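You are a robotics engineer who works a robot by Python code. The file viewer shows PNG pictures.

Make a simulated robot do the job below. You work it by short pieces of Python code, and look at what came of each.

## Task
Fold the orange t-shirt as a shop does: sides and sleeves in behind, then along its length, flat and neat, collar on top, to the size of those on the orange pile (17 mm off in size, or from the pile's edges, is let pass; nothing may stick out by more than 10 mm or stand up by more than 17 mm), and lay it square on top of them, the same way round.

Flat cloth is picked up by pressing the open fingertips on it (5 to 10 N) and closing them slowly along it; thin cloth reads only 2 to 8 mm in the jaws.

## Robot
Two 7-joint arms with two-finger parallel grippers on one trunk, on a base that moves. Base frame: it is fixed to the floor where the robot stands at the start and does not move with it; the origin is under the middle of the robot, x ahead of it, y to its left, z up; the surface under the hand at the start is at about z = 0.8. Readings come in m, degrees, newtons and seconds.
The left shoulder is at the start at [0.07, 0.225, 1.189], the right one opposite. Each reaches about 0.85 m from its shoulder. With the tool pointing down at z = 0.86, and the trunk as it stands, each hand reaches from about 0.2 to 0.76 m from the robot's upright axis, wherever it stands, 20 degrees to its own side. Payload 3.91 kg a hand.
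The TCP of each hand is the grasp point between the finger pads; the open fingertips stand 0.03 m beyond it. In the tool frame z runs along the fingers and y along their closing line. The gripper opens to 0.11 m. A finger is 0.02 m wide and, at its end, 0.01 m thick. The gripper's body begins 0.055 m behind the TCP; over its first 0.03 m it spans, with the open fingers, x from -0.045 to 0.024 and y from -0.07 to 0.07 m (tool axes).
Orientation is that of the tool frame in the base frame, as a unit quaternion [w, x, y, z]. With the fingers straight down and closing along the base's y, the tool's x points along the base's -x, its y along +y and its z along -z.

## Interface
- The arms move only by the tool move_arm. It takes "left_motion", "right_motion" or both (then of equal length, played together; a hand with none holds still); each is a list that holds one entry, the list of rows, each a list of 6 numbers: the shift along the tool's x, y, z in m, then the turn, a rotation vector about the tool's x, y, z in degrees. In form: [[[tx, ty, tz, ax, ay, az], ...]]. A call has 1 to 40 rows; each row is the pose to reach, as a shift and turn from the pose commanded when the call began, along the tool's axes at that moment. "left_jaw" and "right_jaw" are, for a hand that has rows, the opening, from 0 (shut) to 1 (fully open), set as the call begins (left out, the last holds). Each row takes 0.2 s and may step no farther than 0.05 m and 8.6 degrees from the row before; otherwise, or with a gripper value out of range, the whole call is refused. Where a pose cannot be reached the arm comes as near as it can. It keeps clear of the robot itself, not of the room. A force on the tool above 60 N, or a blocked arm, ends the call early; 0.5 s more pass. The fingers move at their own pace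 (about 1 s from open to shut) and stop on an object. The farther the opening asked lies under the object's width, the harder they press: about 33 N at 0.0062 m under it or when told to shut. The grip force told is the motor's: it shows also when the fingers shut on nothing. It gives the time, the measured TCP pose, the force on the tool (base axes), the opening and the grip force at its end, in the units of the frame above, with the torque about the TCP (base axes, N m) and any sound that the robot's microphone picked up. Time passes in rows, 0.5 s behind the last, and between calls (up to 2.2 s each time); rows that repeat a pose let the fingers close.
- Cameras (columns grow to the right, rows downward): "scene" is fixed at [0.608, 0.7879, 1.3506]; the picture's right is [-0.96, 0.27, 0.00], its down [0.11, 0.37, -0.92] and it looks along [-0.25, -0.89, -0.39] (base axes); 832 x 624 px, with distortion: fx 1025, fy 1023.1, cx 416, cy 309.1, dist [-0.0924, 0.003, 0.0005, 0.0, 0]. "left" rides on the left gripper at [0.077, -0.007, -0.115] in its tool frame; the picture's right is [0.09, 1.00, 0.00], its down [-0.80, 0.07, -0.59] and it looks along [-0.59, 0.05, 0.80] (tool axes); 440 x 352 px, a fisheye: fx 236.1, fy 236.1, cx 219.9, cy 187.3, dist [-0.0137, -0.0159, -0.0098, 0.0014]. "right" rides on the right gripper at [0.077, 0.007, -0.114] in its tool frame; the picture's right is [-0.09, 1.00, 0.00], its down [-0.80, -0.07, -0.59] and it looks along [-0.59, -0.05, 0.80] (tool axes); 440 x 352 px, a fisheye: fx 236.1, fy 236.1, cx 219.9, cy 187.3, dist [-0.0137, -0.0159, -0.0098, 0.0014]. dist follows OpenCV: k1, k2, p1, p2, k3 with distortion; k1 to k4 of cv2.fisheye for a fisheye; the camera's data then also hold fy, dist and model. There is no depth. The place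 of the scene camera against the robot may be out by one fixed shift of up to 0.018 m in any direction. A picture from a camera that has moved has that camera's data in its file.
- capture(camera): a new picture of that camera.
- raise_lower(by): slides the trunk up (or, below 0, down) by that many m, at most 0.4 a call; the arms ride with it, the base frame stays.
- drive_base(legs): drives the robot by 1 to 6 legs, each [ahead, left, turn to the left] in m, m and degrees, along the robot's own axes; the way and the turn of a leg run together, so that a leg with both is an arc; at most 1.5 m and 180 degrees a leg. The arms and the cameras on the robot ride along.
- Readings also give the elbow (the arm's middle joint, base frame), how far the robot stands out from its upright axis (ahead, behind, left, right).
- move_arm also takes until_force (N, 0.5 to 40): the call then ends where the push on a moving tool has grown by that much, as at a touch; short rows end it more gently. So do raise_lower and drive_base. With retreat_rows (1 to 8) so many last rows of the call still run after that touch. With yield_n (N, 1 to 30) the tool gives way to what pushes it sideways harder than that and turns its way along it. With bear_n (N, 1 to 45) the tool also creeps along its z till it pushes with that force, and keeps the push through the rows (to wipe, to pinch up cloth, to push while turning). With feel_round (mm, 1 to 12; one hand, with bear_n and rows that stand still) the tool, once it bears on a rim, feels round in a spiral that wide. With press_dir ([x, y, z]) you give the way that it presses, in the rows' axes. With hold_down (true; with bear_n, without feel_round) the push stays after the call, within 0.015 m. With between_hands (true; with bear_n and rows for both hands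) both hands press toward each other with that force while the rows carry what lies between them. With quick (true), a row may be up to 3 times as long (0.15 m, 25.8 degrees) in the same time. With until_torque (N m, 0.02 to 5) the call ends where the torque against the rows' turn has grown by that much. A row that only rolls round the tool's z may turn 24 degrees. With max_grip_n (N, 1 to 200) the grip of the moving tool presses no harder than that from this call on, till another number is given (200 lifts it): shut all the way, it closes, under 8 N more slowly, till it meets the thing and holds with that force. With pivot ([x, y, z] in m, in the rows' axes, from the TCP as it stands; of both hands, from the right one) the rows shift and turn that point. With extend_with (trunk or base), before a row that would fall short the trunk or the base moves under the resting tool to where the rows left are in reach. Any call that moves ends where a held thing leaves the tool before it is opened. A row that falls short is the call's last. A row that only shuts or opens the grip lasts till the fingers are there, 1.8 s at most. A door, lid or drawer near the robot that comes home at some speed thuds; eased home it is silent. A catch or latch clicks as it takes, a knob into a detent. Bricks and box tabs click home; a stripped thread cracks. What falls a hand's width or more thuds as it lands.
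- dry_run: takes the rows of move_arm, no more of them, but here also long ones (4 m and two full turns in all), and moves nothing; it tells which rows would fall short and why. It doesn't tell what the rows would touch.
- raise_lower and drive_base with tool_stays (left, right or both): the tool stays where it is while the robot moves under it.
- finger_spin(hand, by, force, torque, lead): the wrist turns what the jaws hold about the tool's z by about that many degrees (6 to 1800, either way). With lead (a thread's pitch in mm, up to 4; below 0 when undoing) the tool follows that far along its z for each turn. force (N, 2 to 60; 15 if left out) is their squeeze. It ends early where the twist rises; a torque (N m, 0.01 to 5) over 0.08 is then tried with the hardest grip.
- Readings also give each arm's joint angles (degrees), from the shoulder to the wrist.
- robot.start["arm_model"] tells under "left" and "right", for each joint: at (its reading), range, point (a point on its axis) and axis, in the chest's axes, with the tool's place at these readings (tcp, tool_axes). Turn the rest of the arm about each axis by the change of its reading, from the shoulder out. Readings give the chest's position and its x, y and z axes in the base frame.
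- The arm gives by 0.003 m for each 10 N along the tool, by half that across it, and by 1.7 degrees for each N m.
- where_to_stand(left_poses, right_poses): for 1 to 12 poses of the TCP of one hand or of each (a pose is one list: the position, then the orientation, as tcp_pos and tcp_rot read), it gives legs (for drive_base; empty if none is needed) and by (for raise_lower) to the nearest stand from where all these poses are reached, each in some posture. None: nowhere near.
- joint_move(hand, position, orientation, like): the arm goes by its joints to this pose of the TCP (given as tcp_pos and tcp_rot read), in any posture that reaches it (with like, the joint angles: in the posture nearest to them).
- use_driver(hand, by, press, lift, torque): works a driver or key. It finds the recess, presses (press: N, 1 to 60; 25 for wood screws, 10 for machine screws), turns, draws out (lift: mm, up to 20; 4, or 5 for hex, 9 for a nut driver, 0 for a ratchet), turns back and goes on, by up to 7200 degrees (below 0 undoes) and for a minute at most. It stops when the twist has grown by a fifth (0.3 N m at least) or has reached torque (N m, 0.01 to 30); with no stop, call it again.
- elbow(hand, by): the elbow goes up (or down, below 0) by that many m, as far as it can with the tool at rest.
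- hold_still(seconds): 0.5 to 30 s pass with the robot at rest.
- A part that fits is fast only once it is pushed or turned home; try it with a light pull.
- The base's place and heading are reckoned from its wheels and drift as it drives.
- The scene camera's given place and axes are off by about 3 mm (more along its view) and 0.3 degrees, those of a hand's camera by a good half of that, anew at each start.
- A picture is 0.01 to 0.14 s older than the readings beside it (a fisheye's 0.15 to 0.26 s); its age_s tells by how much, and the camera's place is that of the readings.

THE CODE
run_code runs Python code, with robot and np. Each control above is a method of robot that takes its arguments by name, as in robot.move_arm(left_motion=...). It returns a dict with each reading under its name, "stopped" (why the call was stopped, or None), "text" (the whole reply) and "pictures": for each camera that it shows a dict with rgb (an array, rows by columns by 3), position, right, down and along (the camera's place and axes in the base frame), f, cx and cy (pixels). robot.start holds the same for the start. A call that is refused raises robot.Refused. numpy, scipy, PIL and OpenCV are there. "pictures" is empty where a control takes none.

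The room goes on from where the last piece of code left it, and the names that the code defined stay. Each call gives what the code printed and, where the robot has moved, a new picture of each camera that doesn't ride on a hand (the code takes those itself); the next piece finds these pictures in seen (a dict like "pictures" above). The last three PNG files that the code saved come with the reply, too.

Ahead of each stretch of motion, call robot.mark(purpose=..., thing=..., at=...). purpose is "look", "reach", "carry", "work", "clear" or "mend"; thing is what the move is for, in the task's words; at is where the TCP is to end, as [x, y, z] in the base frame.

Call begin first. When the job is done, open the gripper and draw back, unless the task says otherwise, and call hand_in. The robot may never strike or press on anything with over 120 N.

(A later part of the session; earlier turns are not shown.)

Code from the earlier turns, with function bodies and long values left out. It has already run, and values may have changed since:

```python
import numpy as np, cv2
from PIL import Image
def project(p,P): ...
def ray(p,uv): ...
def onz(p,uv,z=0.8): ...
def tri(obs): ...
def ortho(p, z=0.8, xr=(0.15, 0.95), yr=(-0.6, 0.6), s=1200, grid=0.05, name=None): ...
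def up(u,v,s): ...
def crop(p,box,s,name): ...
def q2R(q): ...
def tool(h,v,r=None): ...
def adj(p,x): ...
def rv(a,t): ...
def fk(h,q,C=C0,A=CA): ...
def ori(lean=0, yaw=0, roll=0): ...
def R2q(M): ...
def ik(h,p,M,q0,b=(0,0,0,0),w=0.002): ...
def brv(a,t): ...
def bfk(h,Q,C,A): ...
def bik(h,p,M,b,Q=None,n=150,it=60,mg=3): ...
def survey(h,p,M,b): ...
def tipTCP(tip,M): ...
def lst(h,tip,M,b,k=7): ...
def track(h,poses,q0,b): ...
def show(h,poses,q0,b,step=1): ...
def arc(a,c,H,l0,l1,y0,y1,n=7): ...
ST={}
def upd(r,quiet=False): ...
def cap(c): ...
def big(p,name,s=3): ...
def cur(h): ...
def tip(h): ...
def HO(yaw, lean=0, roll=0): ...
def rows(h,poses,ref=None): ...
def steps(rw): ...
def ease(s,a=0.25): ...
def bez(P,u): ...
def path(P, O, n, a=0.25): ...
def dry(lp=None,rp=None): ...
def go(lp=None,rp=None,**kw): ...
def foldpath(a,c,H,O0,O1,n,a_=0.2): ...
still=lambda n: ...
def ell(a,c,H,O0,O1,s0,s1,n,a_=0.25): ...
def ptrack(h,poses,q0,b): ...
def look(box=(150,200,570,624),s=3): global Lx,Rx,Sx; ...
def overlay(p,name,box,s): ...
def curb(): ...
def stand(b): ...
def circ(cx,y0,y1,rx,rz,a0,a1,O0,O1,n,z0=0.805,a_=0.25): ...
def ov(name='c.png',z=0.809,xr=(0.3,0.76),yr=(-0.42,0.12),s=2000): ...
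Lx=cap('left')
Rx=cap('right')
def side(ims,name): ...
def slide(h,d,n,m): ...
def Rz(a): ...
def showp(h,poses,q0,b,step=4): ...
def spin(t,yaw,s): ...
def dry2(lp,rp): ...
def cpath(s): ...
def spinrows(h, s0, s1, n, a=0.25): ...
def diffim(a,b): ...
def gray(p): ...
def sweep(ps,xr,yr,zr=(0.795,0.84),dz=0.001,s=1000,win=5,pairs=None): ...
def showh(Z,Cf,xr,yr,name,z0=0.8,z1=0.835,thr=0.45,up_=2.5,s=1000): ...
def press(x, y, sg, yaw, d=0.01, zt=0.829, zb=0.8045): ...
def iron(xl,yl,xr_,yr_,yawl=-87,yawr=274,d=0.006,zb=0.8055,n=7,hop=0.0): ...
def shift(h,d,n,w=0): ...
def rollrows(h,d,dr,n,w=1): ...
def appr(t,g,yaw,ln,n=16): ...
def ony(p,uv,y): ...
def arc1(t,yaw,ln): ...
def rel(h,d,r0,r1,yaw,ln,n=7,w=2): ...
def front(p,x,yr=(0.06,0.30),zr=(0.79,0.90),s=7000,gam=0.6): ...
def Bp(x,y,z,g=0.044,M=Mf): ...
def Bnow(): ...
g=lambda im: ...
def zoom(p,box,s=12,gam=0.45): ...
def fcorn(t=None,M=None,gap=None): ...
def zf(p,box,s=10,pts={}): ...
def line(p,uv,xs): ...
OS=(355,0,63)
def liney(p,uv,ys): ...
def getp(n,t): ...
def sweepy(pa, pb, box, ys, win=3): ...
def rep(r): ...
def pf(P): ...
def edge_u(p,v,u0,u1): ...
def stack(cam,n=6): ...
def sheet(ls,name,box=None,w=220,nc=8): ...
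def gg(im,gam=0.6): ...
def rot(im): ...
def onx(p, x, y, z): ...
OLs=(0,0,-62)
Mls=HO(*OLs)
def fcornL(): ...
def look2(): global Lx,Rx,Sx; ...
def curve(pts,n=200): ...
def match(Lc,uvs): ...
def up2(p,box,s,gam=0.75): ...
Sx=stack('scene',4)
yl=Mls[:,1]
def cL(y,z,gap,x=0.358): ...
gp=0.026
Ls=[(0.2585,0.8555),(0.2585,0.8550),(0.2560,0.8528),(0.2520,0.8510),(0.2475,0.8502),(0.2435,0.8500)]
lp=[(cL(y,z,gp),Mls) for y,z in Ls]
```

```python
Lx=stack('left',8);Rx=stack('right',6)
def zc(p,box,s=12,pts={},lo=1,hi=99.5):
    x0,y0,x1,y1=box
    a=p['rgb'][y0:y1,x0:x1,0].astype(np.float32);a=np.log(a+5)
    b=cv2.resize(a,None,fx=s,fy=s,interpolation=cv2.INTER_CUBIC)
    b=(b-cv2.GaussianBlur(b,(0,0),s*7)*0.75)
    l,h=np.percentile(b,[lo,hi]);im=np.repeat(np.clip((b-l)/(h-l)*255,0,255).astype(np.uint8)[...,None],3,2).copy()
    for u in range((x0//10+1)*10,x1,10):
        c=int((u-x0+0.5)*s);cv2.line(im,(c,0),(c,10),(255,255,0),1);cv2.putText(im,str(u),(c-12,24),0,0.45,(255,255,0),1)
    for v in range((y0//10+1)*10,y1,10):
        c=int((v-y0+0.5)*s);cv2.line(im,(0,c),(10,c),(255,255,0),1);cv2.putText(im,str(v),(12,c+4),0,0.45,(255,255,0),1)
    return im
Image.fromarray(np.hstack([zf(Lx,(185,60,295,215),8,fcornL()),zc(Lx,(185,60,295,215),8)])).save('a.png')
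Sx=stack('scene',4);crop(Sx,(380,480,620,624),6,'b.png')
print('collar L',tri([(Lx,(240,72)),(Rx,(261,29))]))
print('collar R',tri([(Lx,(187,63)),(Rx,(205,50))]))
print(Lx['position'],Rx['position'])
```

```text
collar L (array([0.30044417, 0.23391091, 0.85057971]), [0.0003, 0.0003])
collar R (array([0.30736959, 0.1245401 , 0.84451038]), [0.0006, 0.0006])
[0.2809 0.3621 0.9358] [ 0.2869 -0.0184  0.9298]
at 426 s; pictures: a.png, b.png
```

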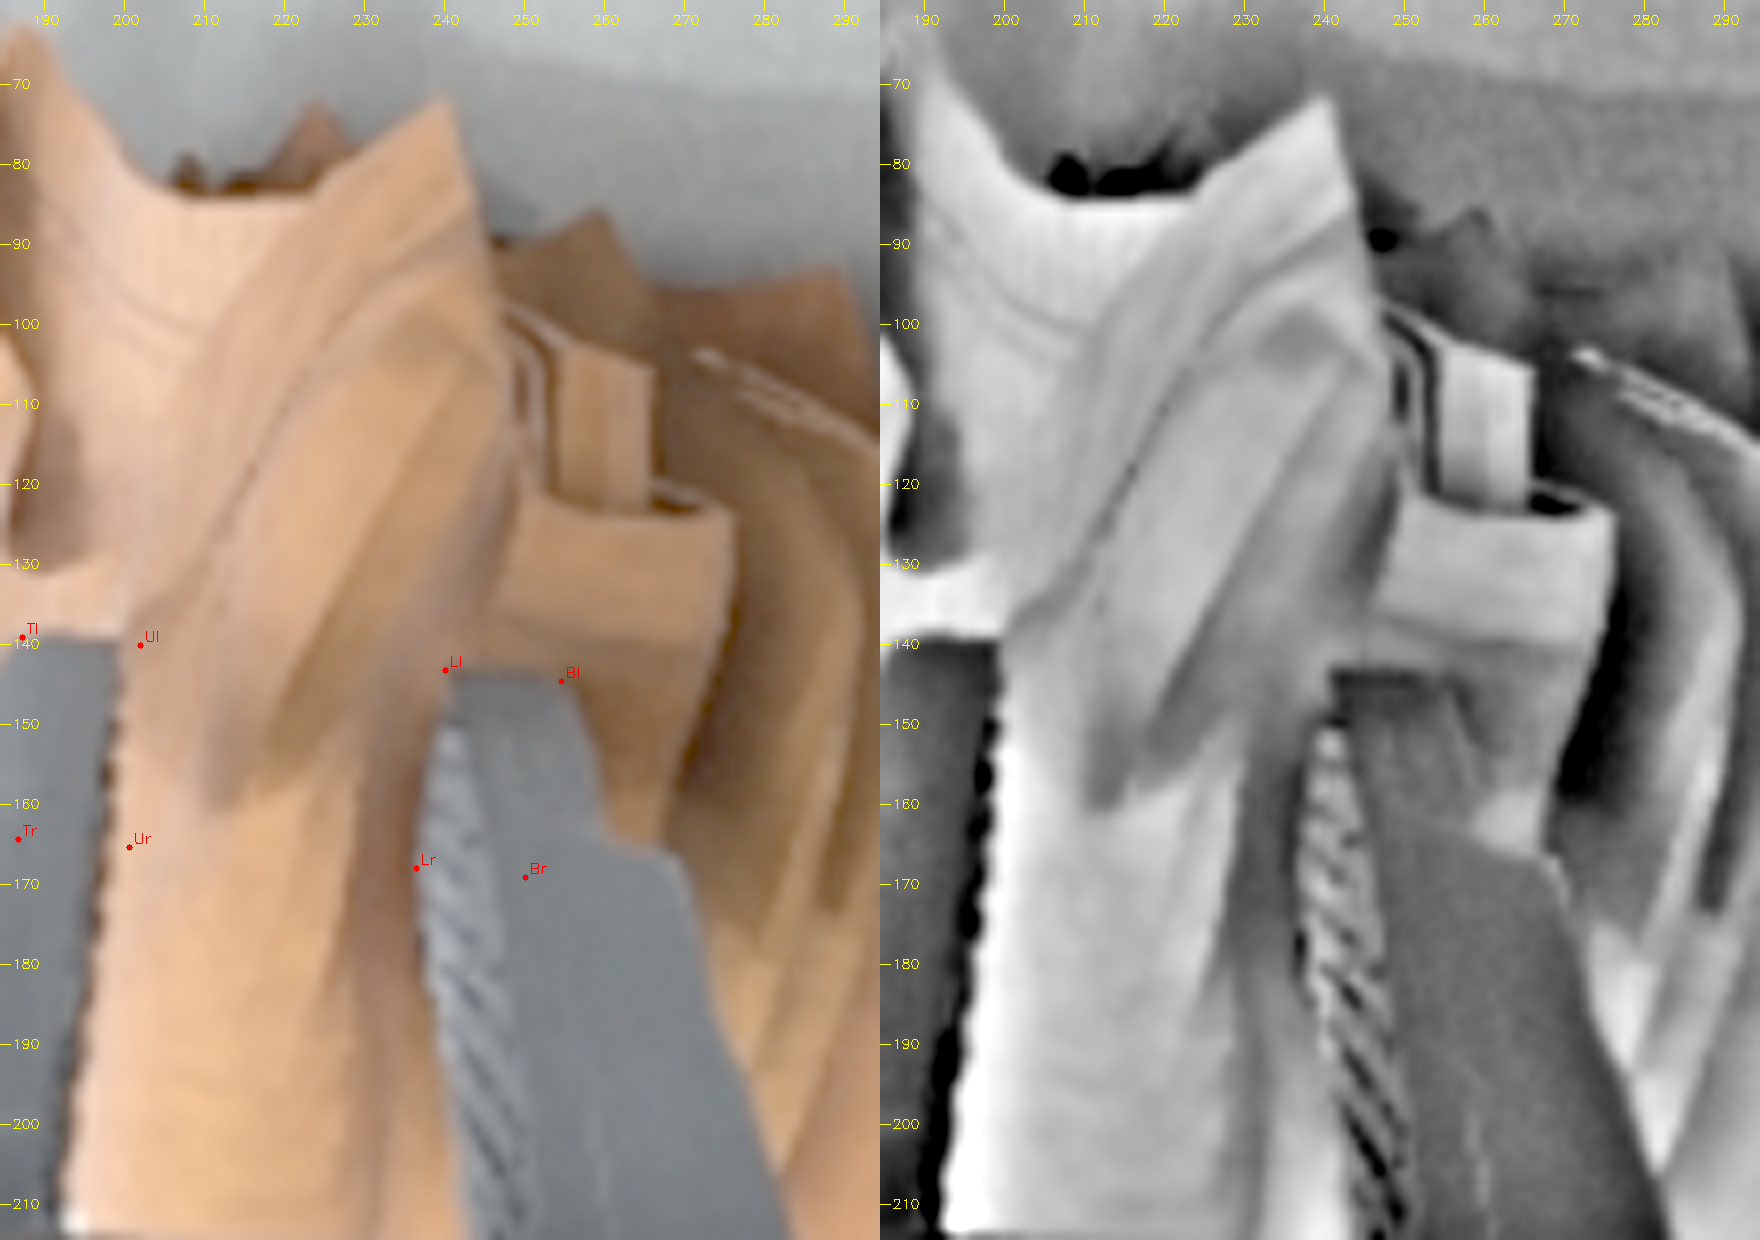

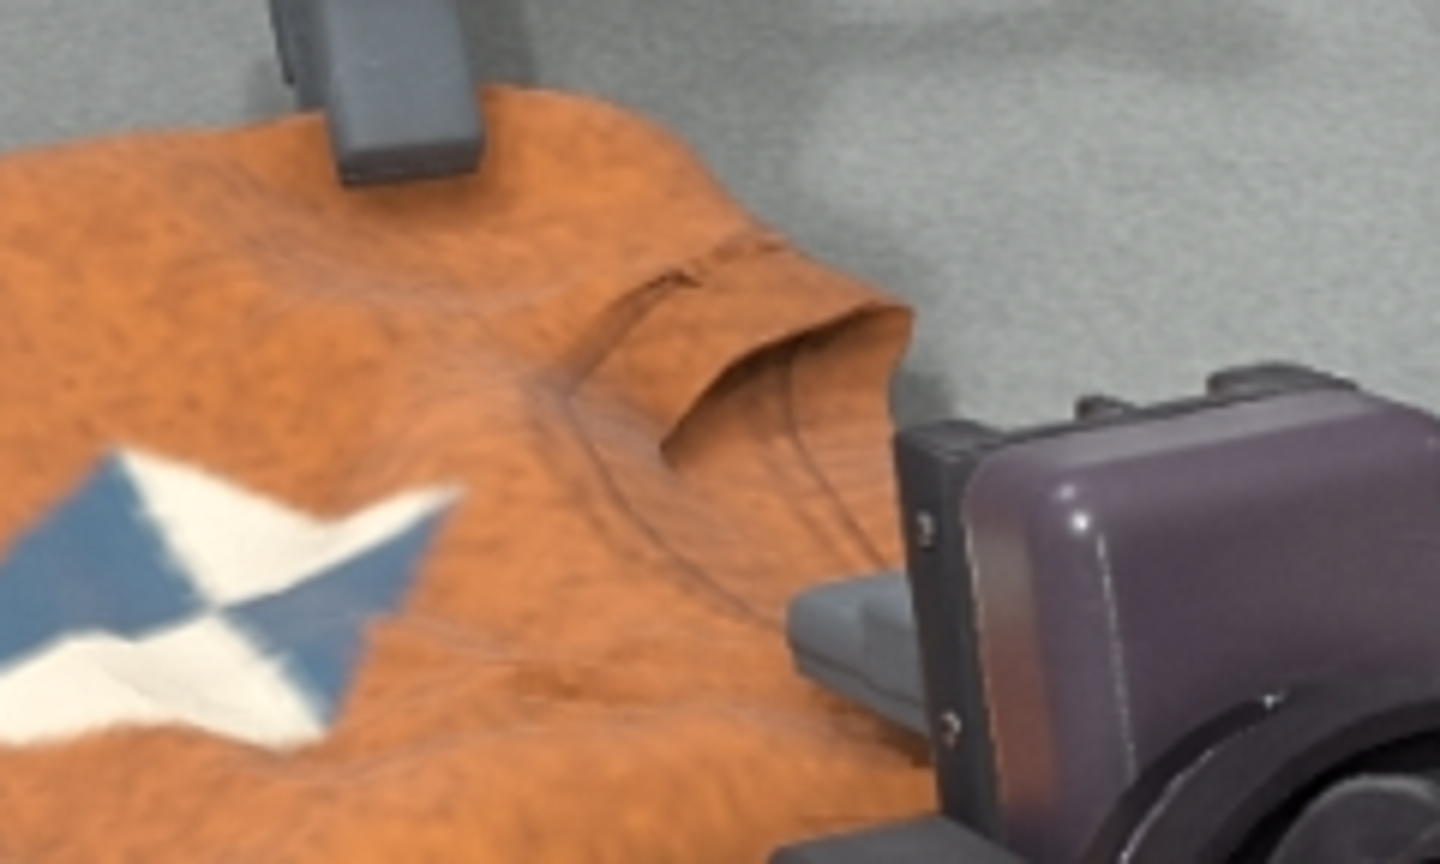

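```python
gp=0.005
c0=tip('left');c1=cL(0.2440,0.8515,gp)
lp=[(c0+(c1-c0)*s,Mls) for s in (0.5,1,1)]
robot.mark(purpose='mend',thing="orange t-shirt's left shoulder fold",at=tipTCP(*lp[-1]).round(4).tolist())
r=go(lp,None,left_jaw=gp/0.11)
look2()
crop(Sx,(380,480,620,624),6,'b.png')
```

```text
t 426.7 stopped None
  l tip [0.3576, 0.2431, 0.8539] F [-0.8, -1.8, 0.3] gap 0.0056 grip 2.1 q [45.8, 49.8, -96.3, 96.3, -14.5, 21.1, 122.7] el [0.196, 0.681, 1.183]
  r tip [0.3743, 0.1, 0.8582] F [0.8, -0.8, -1.6] gap 0.0066 grip 1.7 q [10.0, 55.9, -42.3, 89.6, -47.6, 28.7, 100.0] el [0.092, -0.226, 1.156]
at 427 s; pictures: scene, c.png, b.png
```

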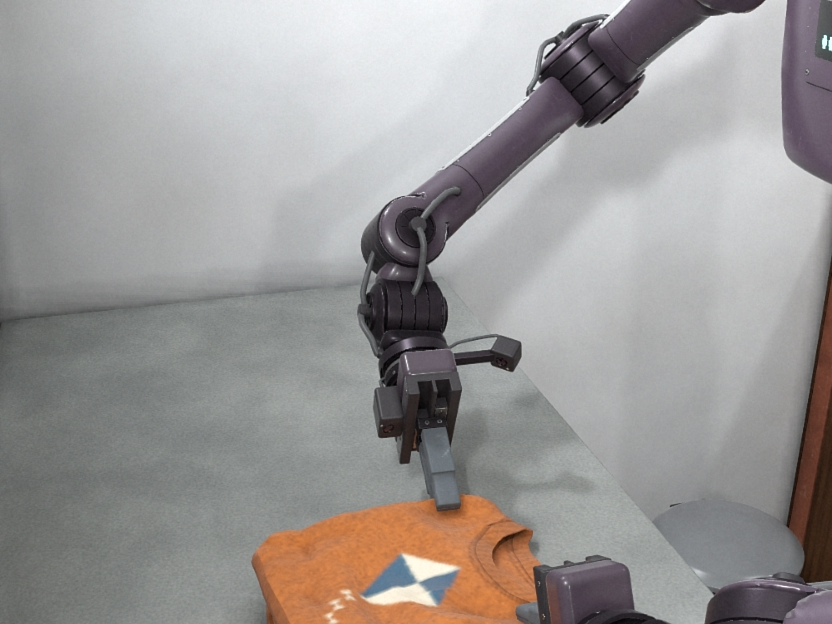

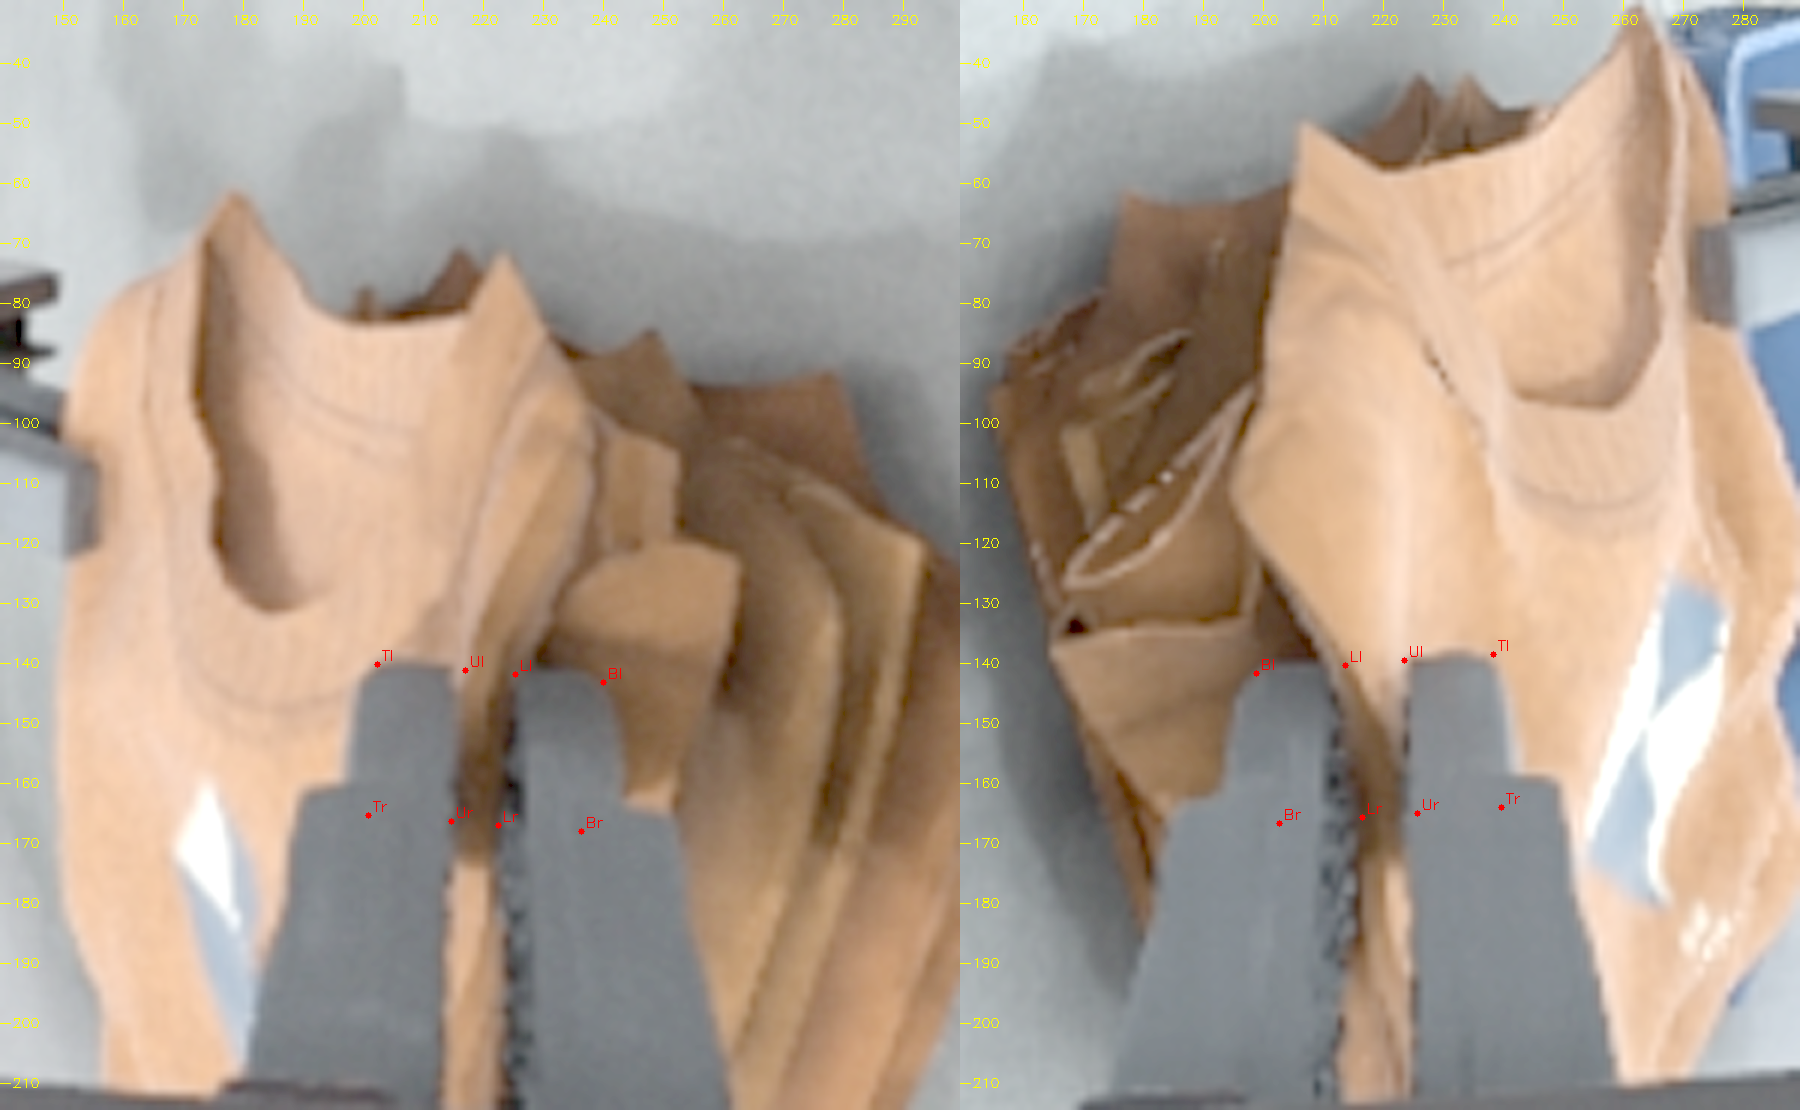

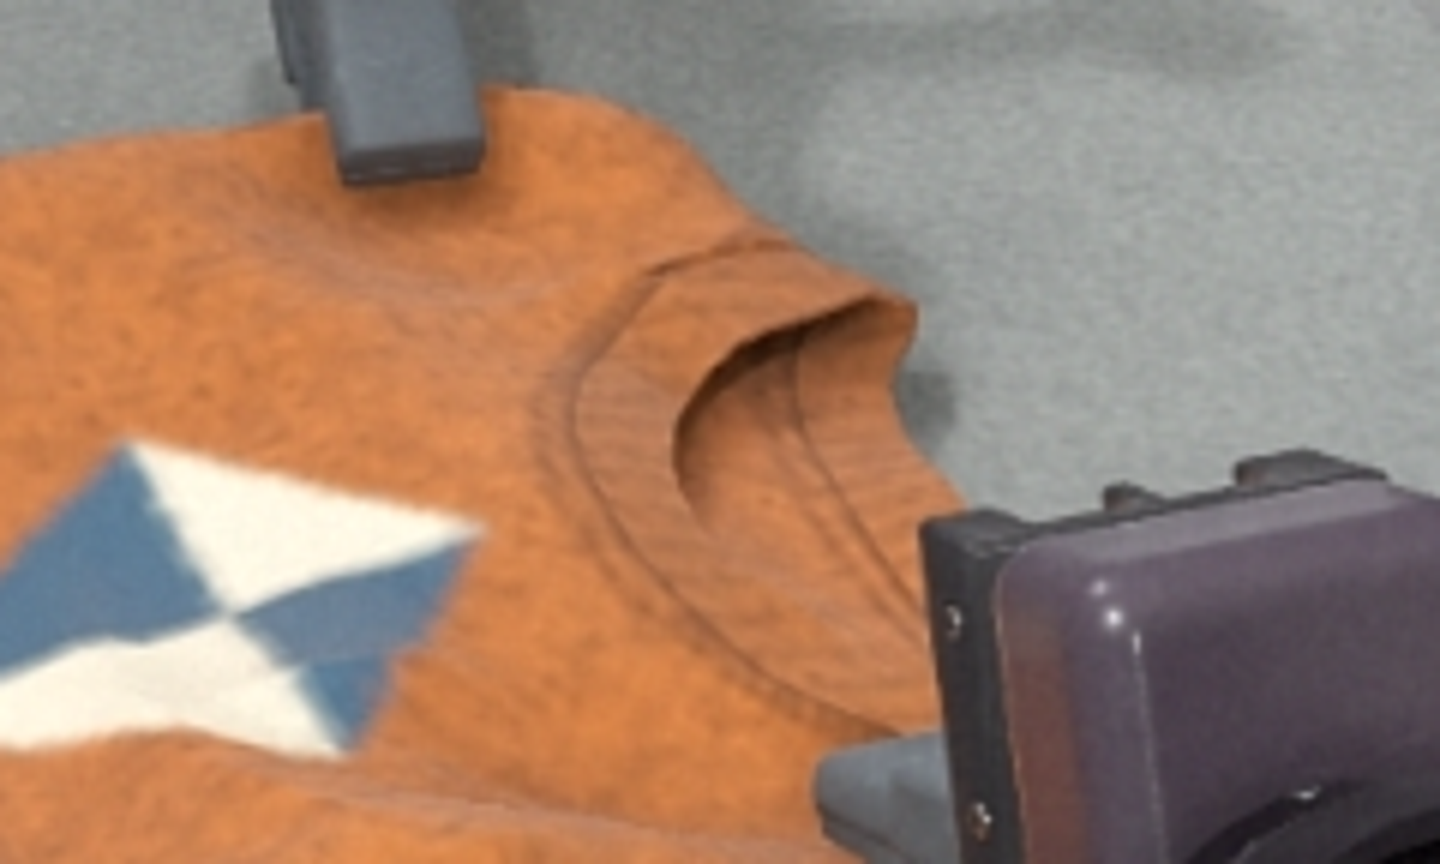

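```python
Lx=stack('left',8);Rx=stack('right',8)
Image.fromarray(np.hstack([zf(Lx,(195,60,275,180),10,fcornL()),zf(Rx,(235,20,305,140),10,fcornL())])).save('a.png')
print('collar L',tri([(Lx,(223.3,71.5)),(Rx,(262.3,30.5))]))
print('collar R',tri([(Lx,(178.5,61.5)),(Rx,(206.5,50))]))
print(line(Lx,(238,108),[0.318,0.322,0.326,0.33]))
print(line(Lx,(262.5,123),[0.33,0.335,0.34,0.345]))
```

```text
collar L (array([0.30161267, 0.2333112 , 0.85196078]), [0.0002, 0.0002])
collar R (array([0.3071888 , 0.12521237, 0.84525965]), [0.0002, 0.0002])
[[0.318, 0.2601, 0.8554], [0.322, 0.2491, 0.848], [0.326, 0.2382, 0.8406], [0.33, 0.2272, 0.8332]]
[[0.33, 0.2577, 0.8336], [0.335, 0.247, 0.8243], [0.34, 0.2362, 0.8151], [0.345, 0.2255, 0.8059]]
at 427 s; pictures: a.png
```

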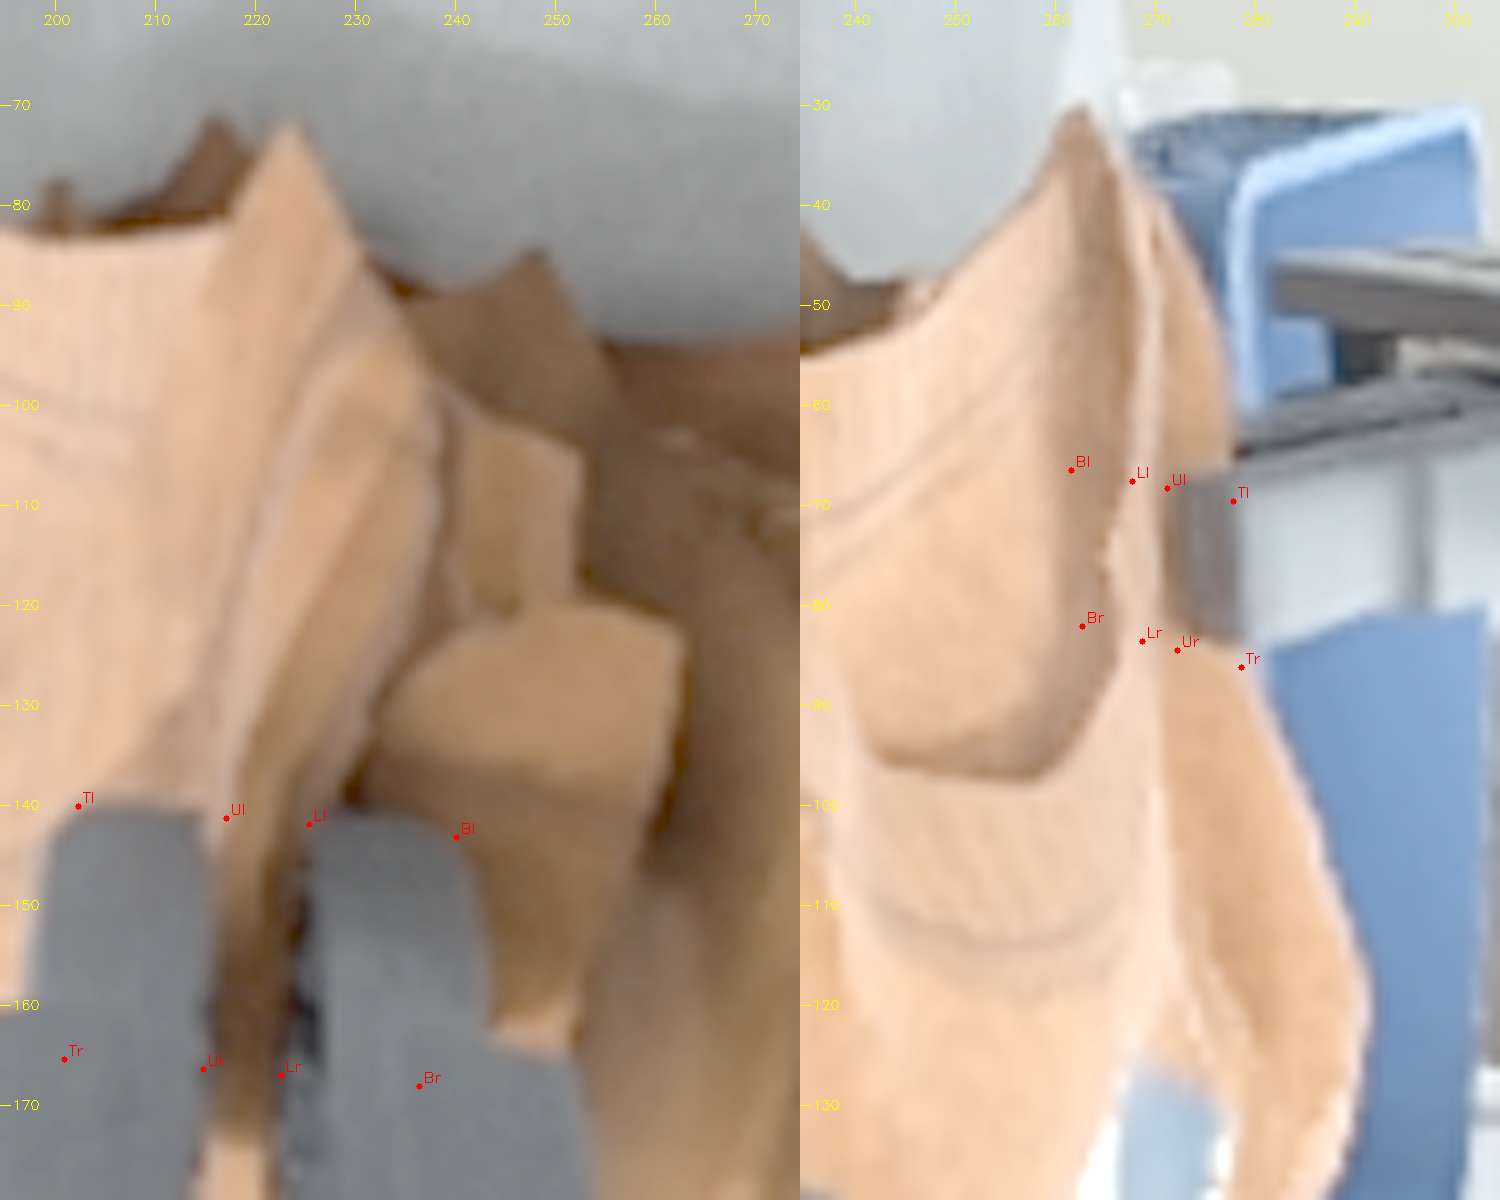

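```python
tl=tip('left');tr=tip('right')
lp=path([tl,[0.358,0.2445,0.8580],[0.358,0.252,0.8590],[0.358,0.2560,0.8590]],[OLs],6)
rp=path([tr,[0.3743,0.1040,0.8590]],[OS],6)
robot.mark(purpose='mend',thing="orange t-shirt's top half",at=tipTCP(*lp[-1]).round(4).tolist())
r=go(lp,rp)
look2()
crop(Sx,(230,470,620,624),4,'b.png')
```

```text
t 428.6 stopped None
  l tip [0.3584, 0.2556, 0.8594] F [-1.5, -4.0, -2.5] gap 0.0056 grip 2.1 q [46.1, 52.0, -95.9, 97.4, -15.2, 22.2, 122.4] el [0.191, 0.689, 1.19]
  r tip [0.3749, 0.1037, 0.8589] F [1.1, 0.0, -1.5] gap 0.0067 grip 1.9 q [10.1, 55.5, -42.3, 89.9, -47.6, 28.3, 100.3] el [0.092, -0.225, 1.155]
at 429 s; pictures: scene, c.png, b.png
```

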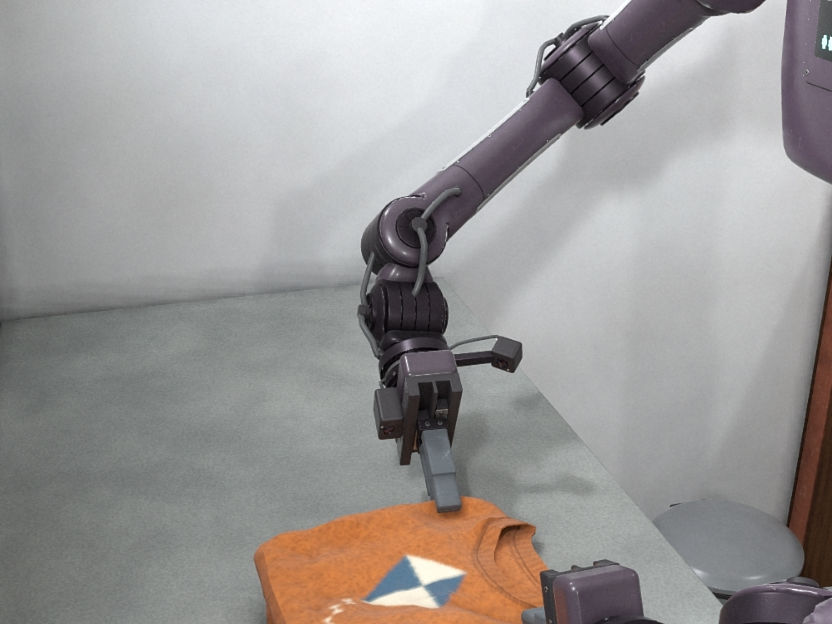

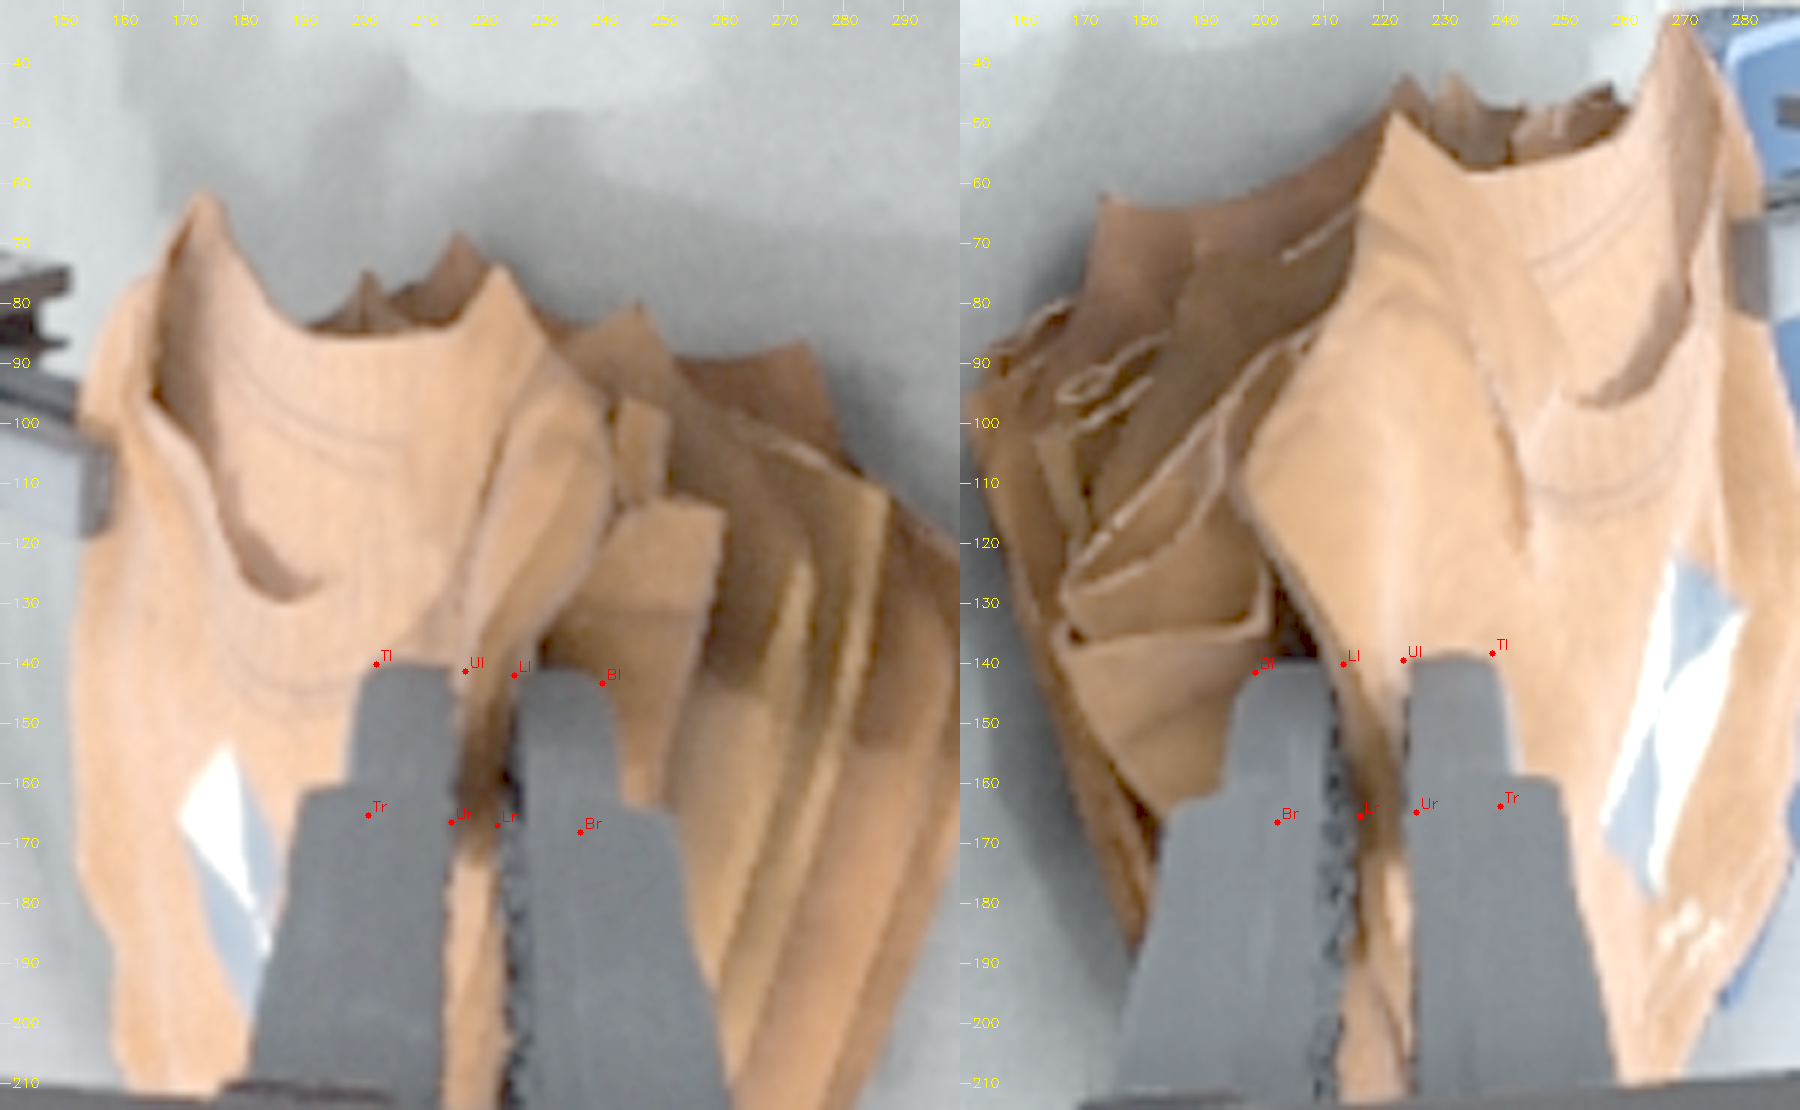

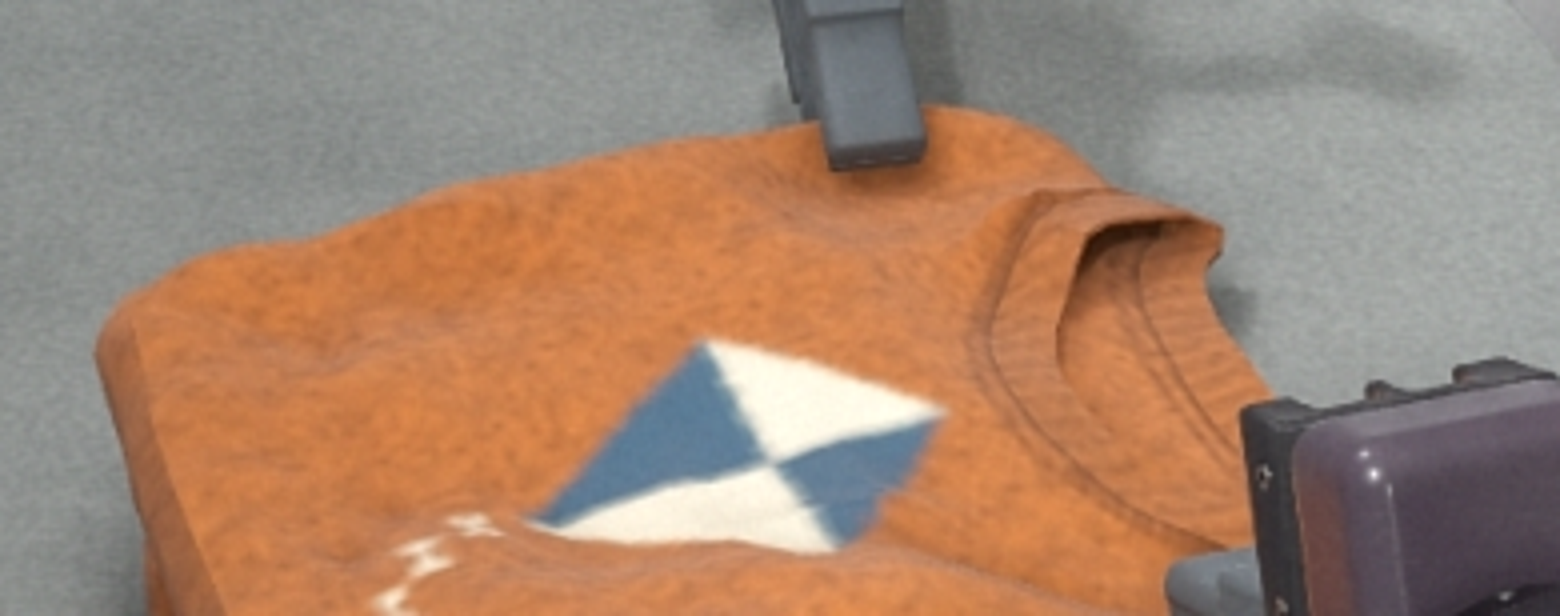

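```python
Lx=stack('left',8);Rx=stack('right',8)
Image.fromarray(np.hstack([zf(Lx,(195,60,295,180),9,fcornL()),zf(Rx,(150,40,250,160),9,fcorn())])).save('a.png')
print('collar L',tri([(Lx,(222.5,73.5)),(Rx,(268,31.5))]))
print('collar R',tri([(Lx,(173.5,61.5)),(Rx,(222,48))]))
print('Lcorner',line(Lx,(241.3,108),[0.318,0.32,0.322,0.324,0.326]))
print('Lhem',line(Lx,(260.3,115.3),[0.32,0.322,0.325,0.33]))
print('Rcorner',line(Rx,(196,110),[0.325,0.33,0.335]))
print('Rhem',line(Rx,(165,136),[0.335,0.34,0.345,0.35]))
```

```text
collar L (array([0.30389264, 0.24441806, 0.8569907 ]), [0.0002, 0.0002])
collar R (array([0.3079681 , 0.13440676, 0.85523391]), [0.0003, 0.0003])
Lcorner [[0.318, 0.2749, 0.86], [0.32, 0.2694, 0.8562], [0.322, 0.2639, 0.8524], [0.324, 0.2585, 0.8486], [0.326, 0.253, 0.8448]]
Lhem [[0.32, 0.2828, 0.8522], [0.322, 0.278, 0.8482], [0.325, 0.2708, 0.8422], [0.33, 0.2587, 0.8322]]
Rcorner [[0.325, 0.0648, 0.874], [0.33, 0.0754, 0.8664], [0.335, 0.0861, 0.8588]]
Rhem [[0.335, 0.0564, 0.8598], [0.34, 0.0639, 0.8523], [0.345, 0.0714, 0.8448], [0.35, 0.0789, 0.8373]]
at 429 s; pictures: a.png
```

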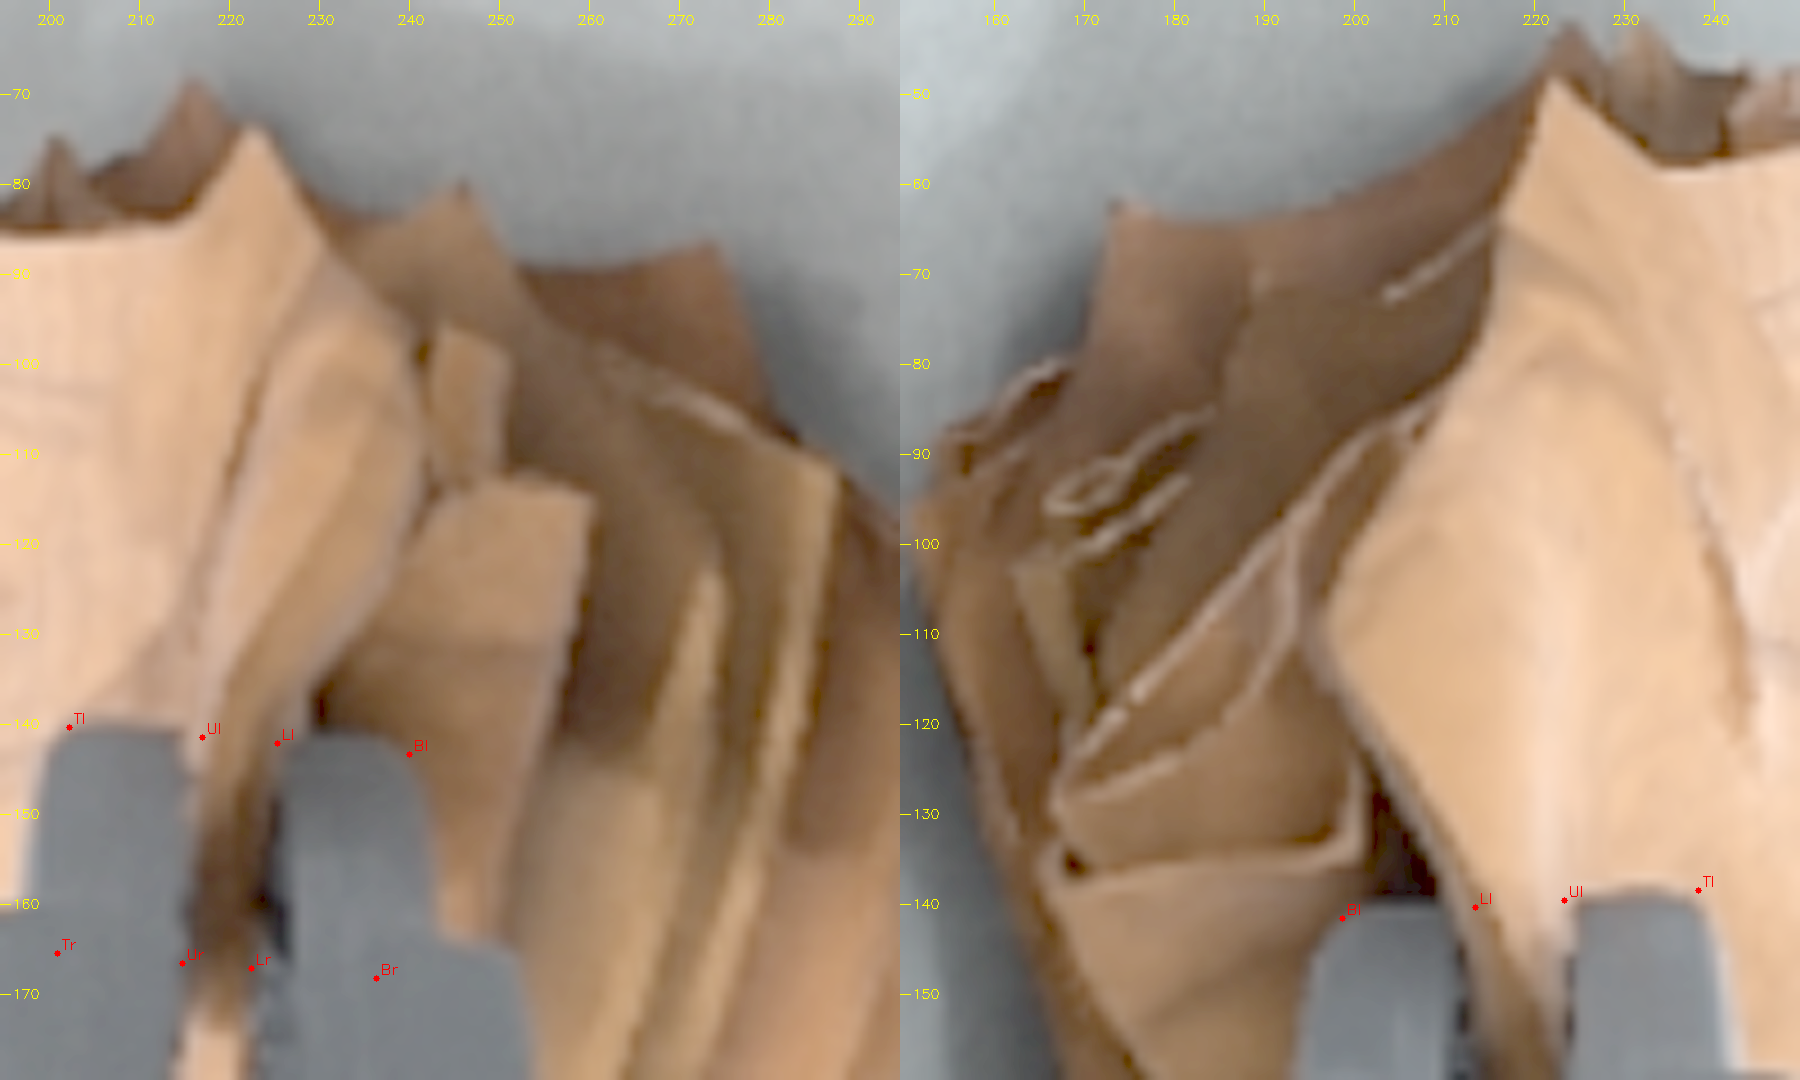

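```python
gp=0.018
c0=tip('left');c1=c0-yl*(gp-0.0056)/2*0.85
zl=Mls[:,2]
lp=[(c1,Mls),(c1,Mls)]+path([c1,c1+np.array([0,0.012,0.004]),c1+np.array([0,0.032,0.016])],[OLs],5)
robot.mark(purpose='clear',thing="orange t-shirt's left shoulder fold",at=tipTCP(*lp[-1]).round(4).tolist())
r=go(lp,None,left_jaw=gp/0.11)
look2()
crop(Sx,(230,470,620,624),4,'b.png')
```

```text
t 430.5 stopped None
  l tip [0.3587, 0.2856, 0.8799] F [0.3, -2.9, -0.4] gap 0.0176 grip 0.1 q [47.3, 57.9, -94.8, 101.1, -17.4, 24.6, 122.3] el [0.1771, 0.708, 1.21]
  r tip [0.3744, 0.1037, 0.8592] F [1.6, -1.8, -1.6] gap 0.0066 grip 1.9 q [9.9, 55.6, -42.2, 90.1, -47.5, 28.2, 100.4] el [0.092, -0.225, 1.155]
at 430 s; pictures: scene, c.png, b.png
```

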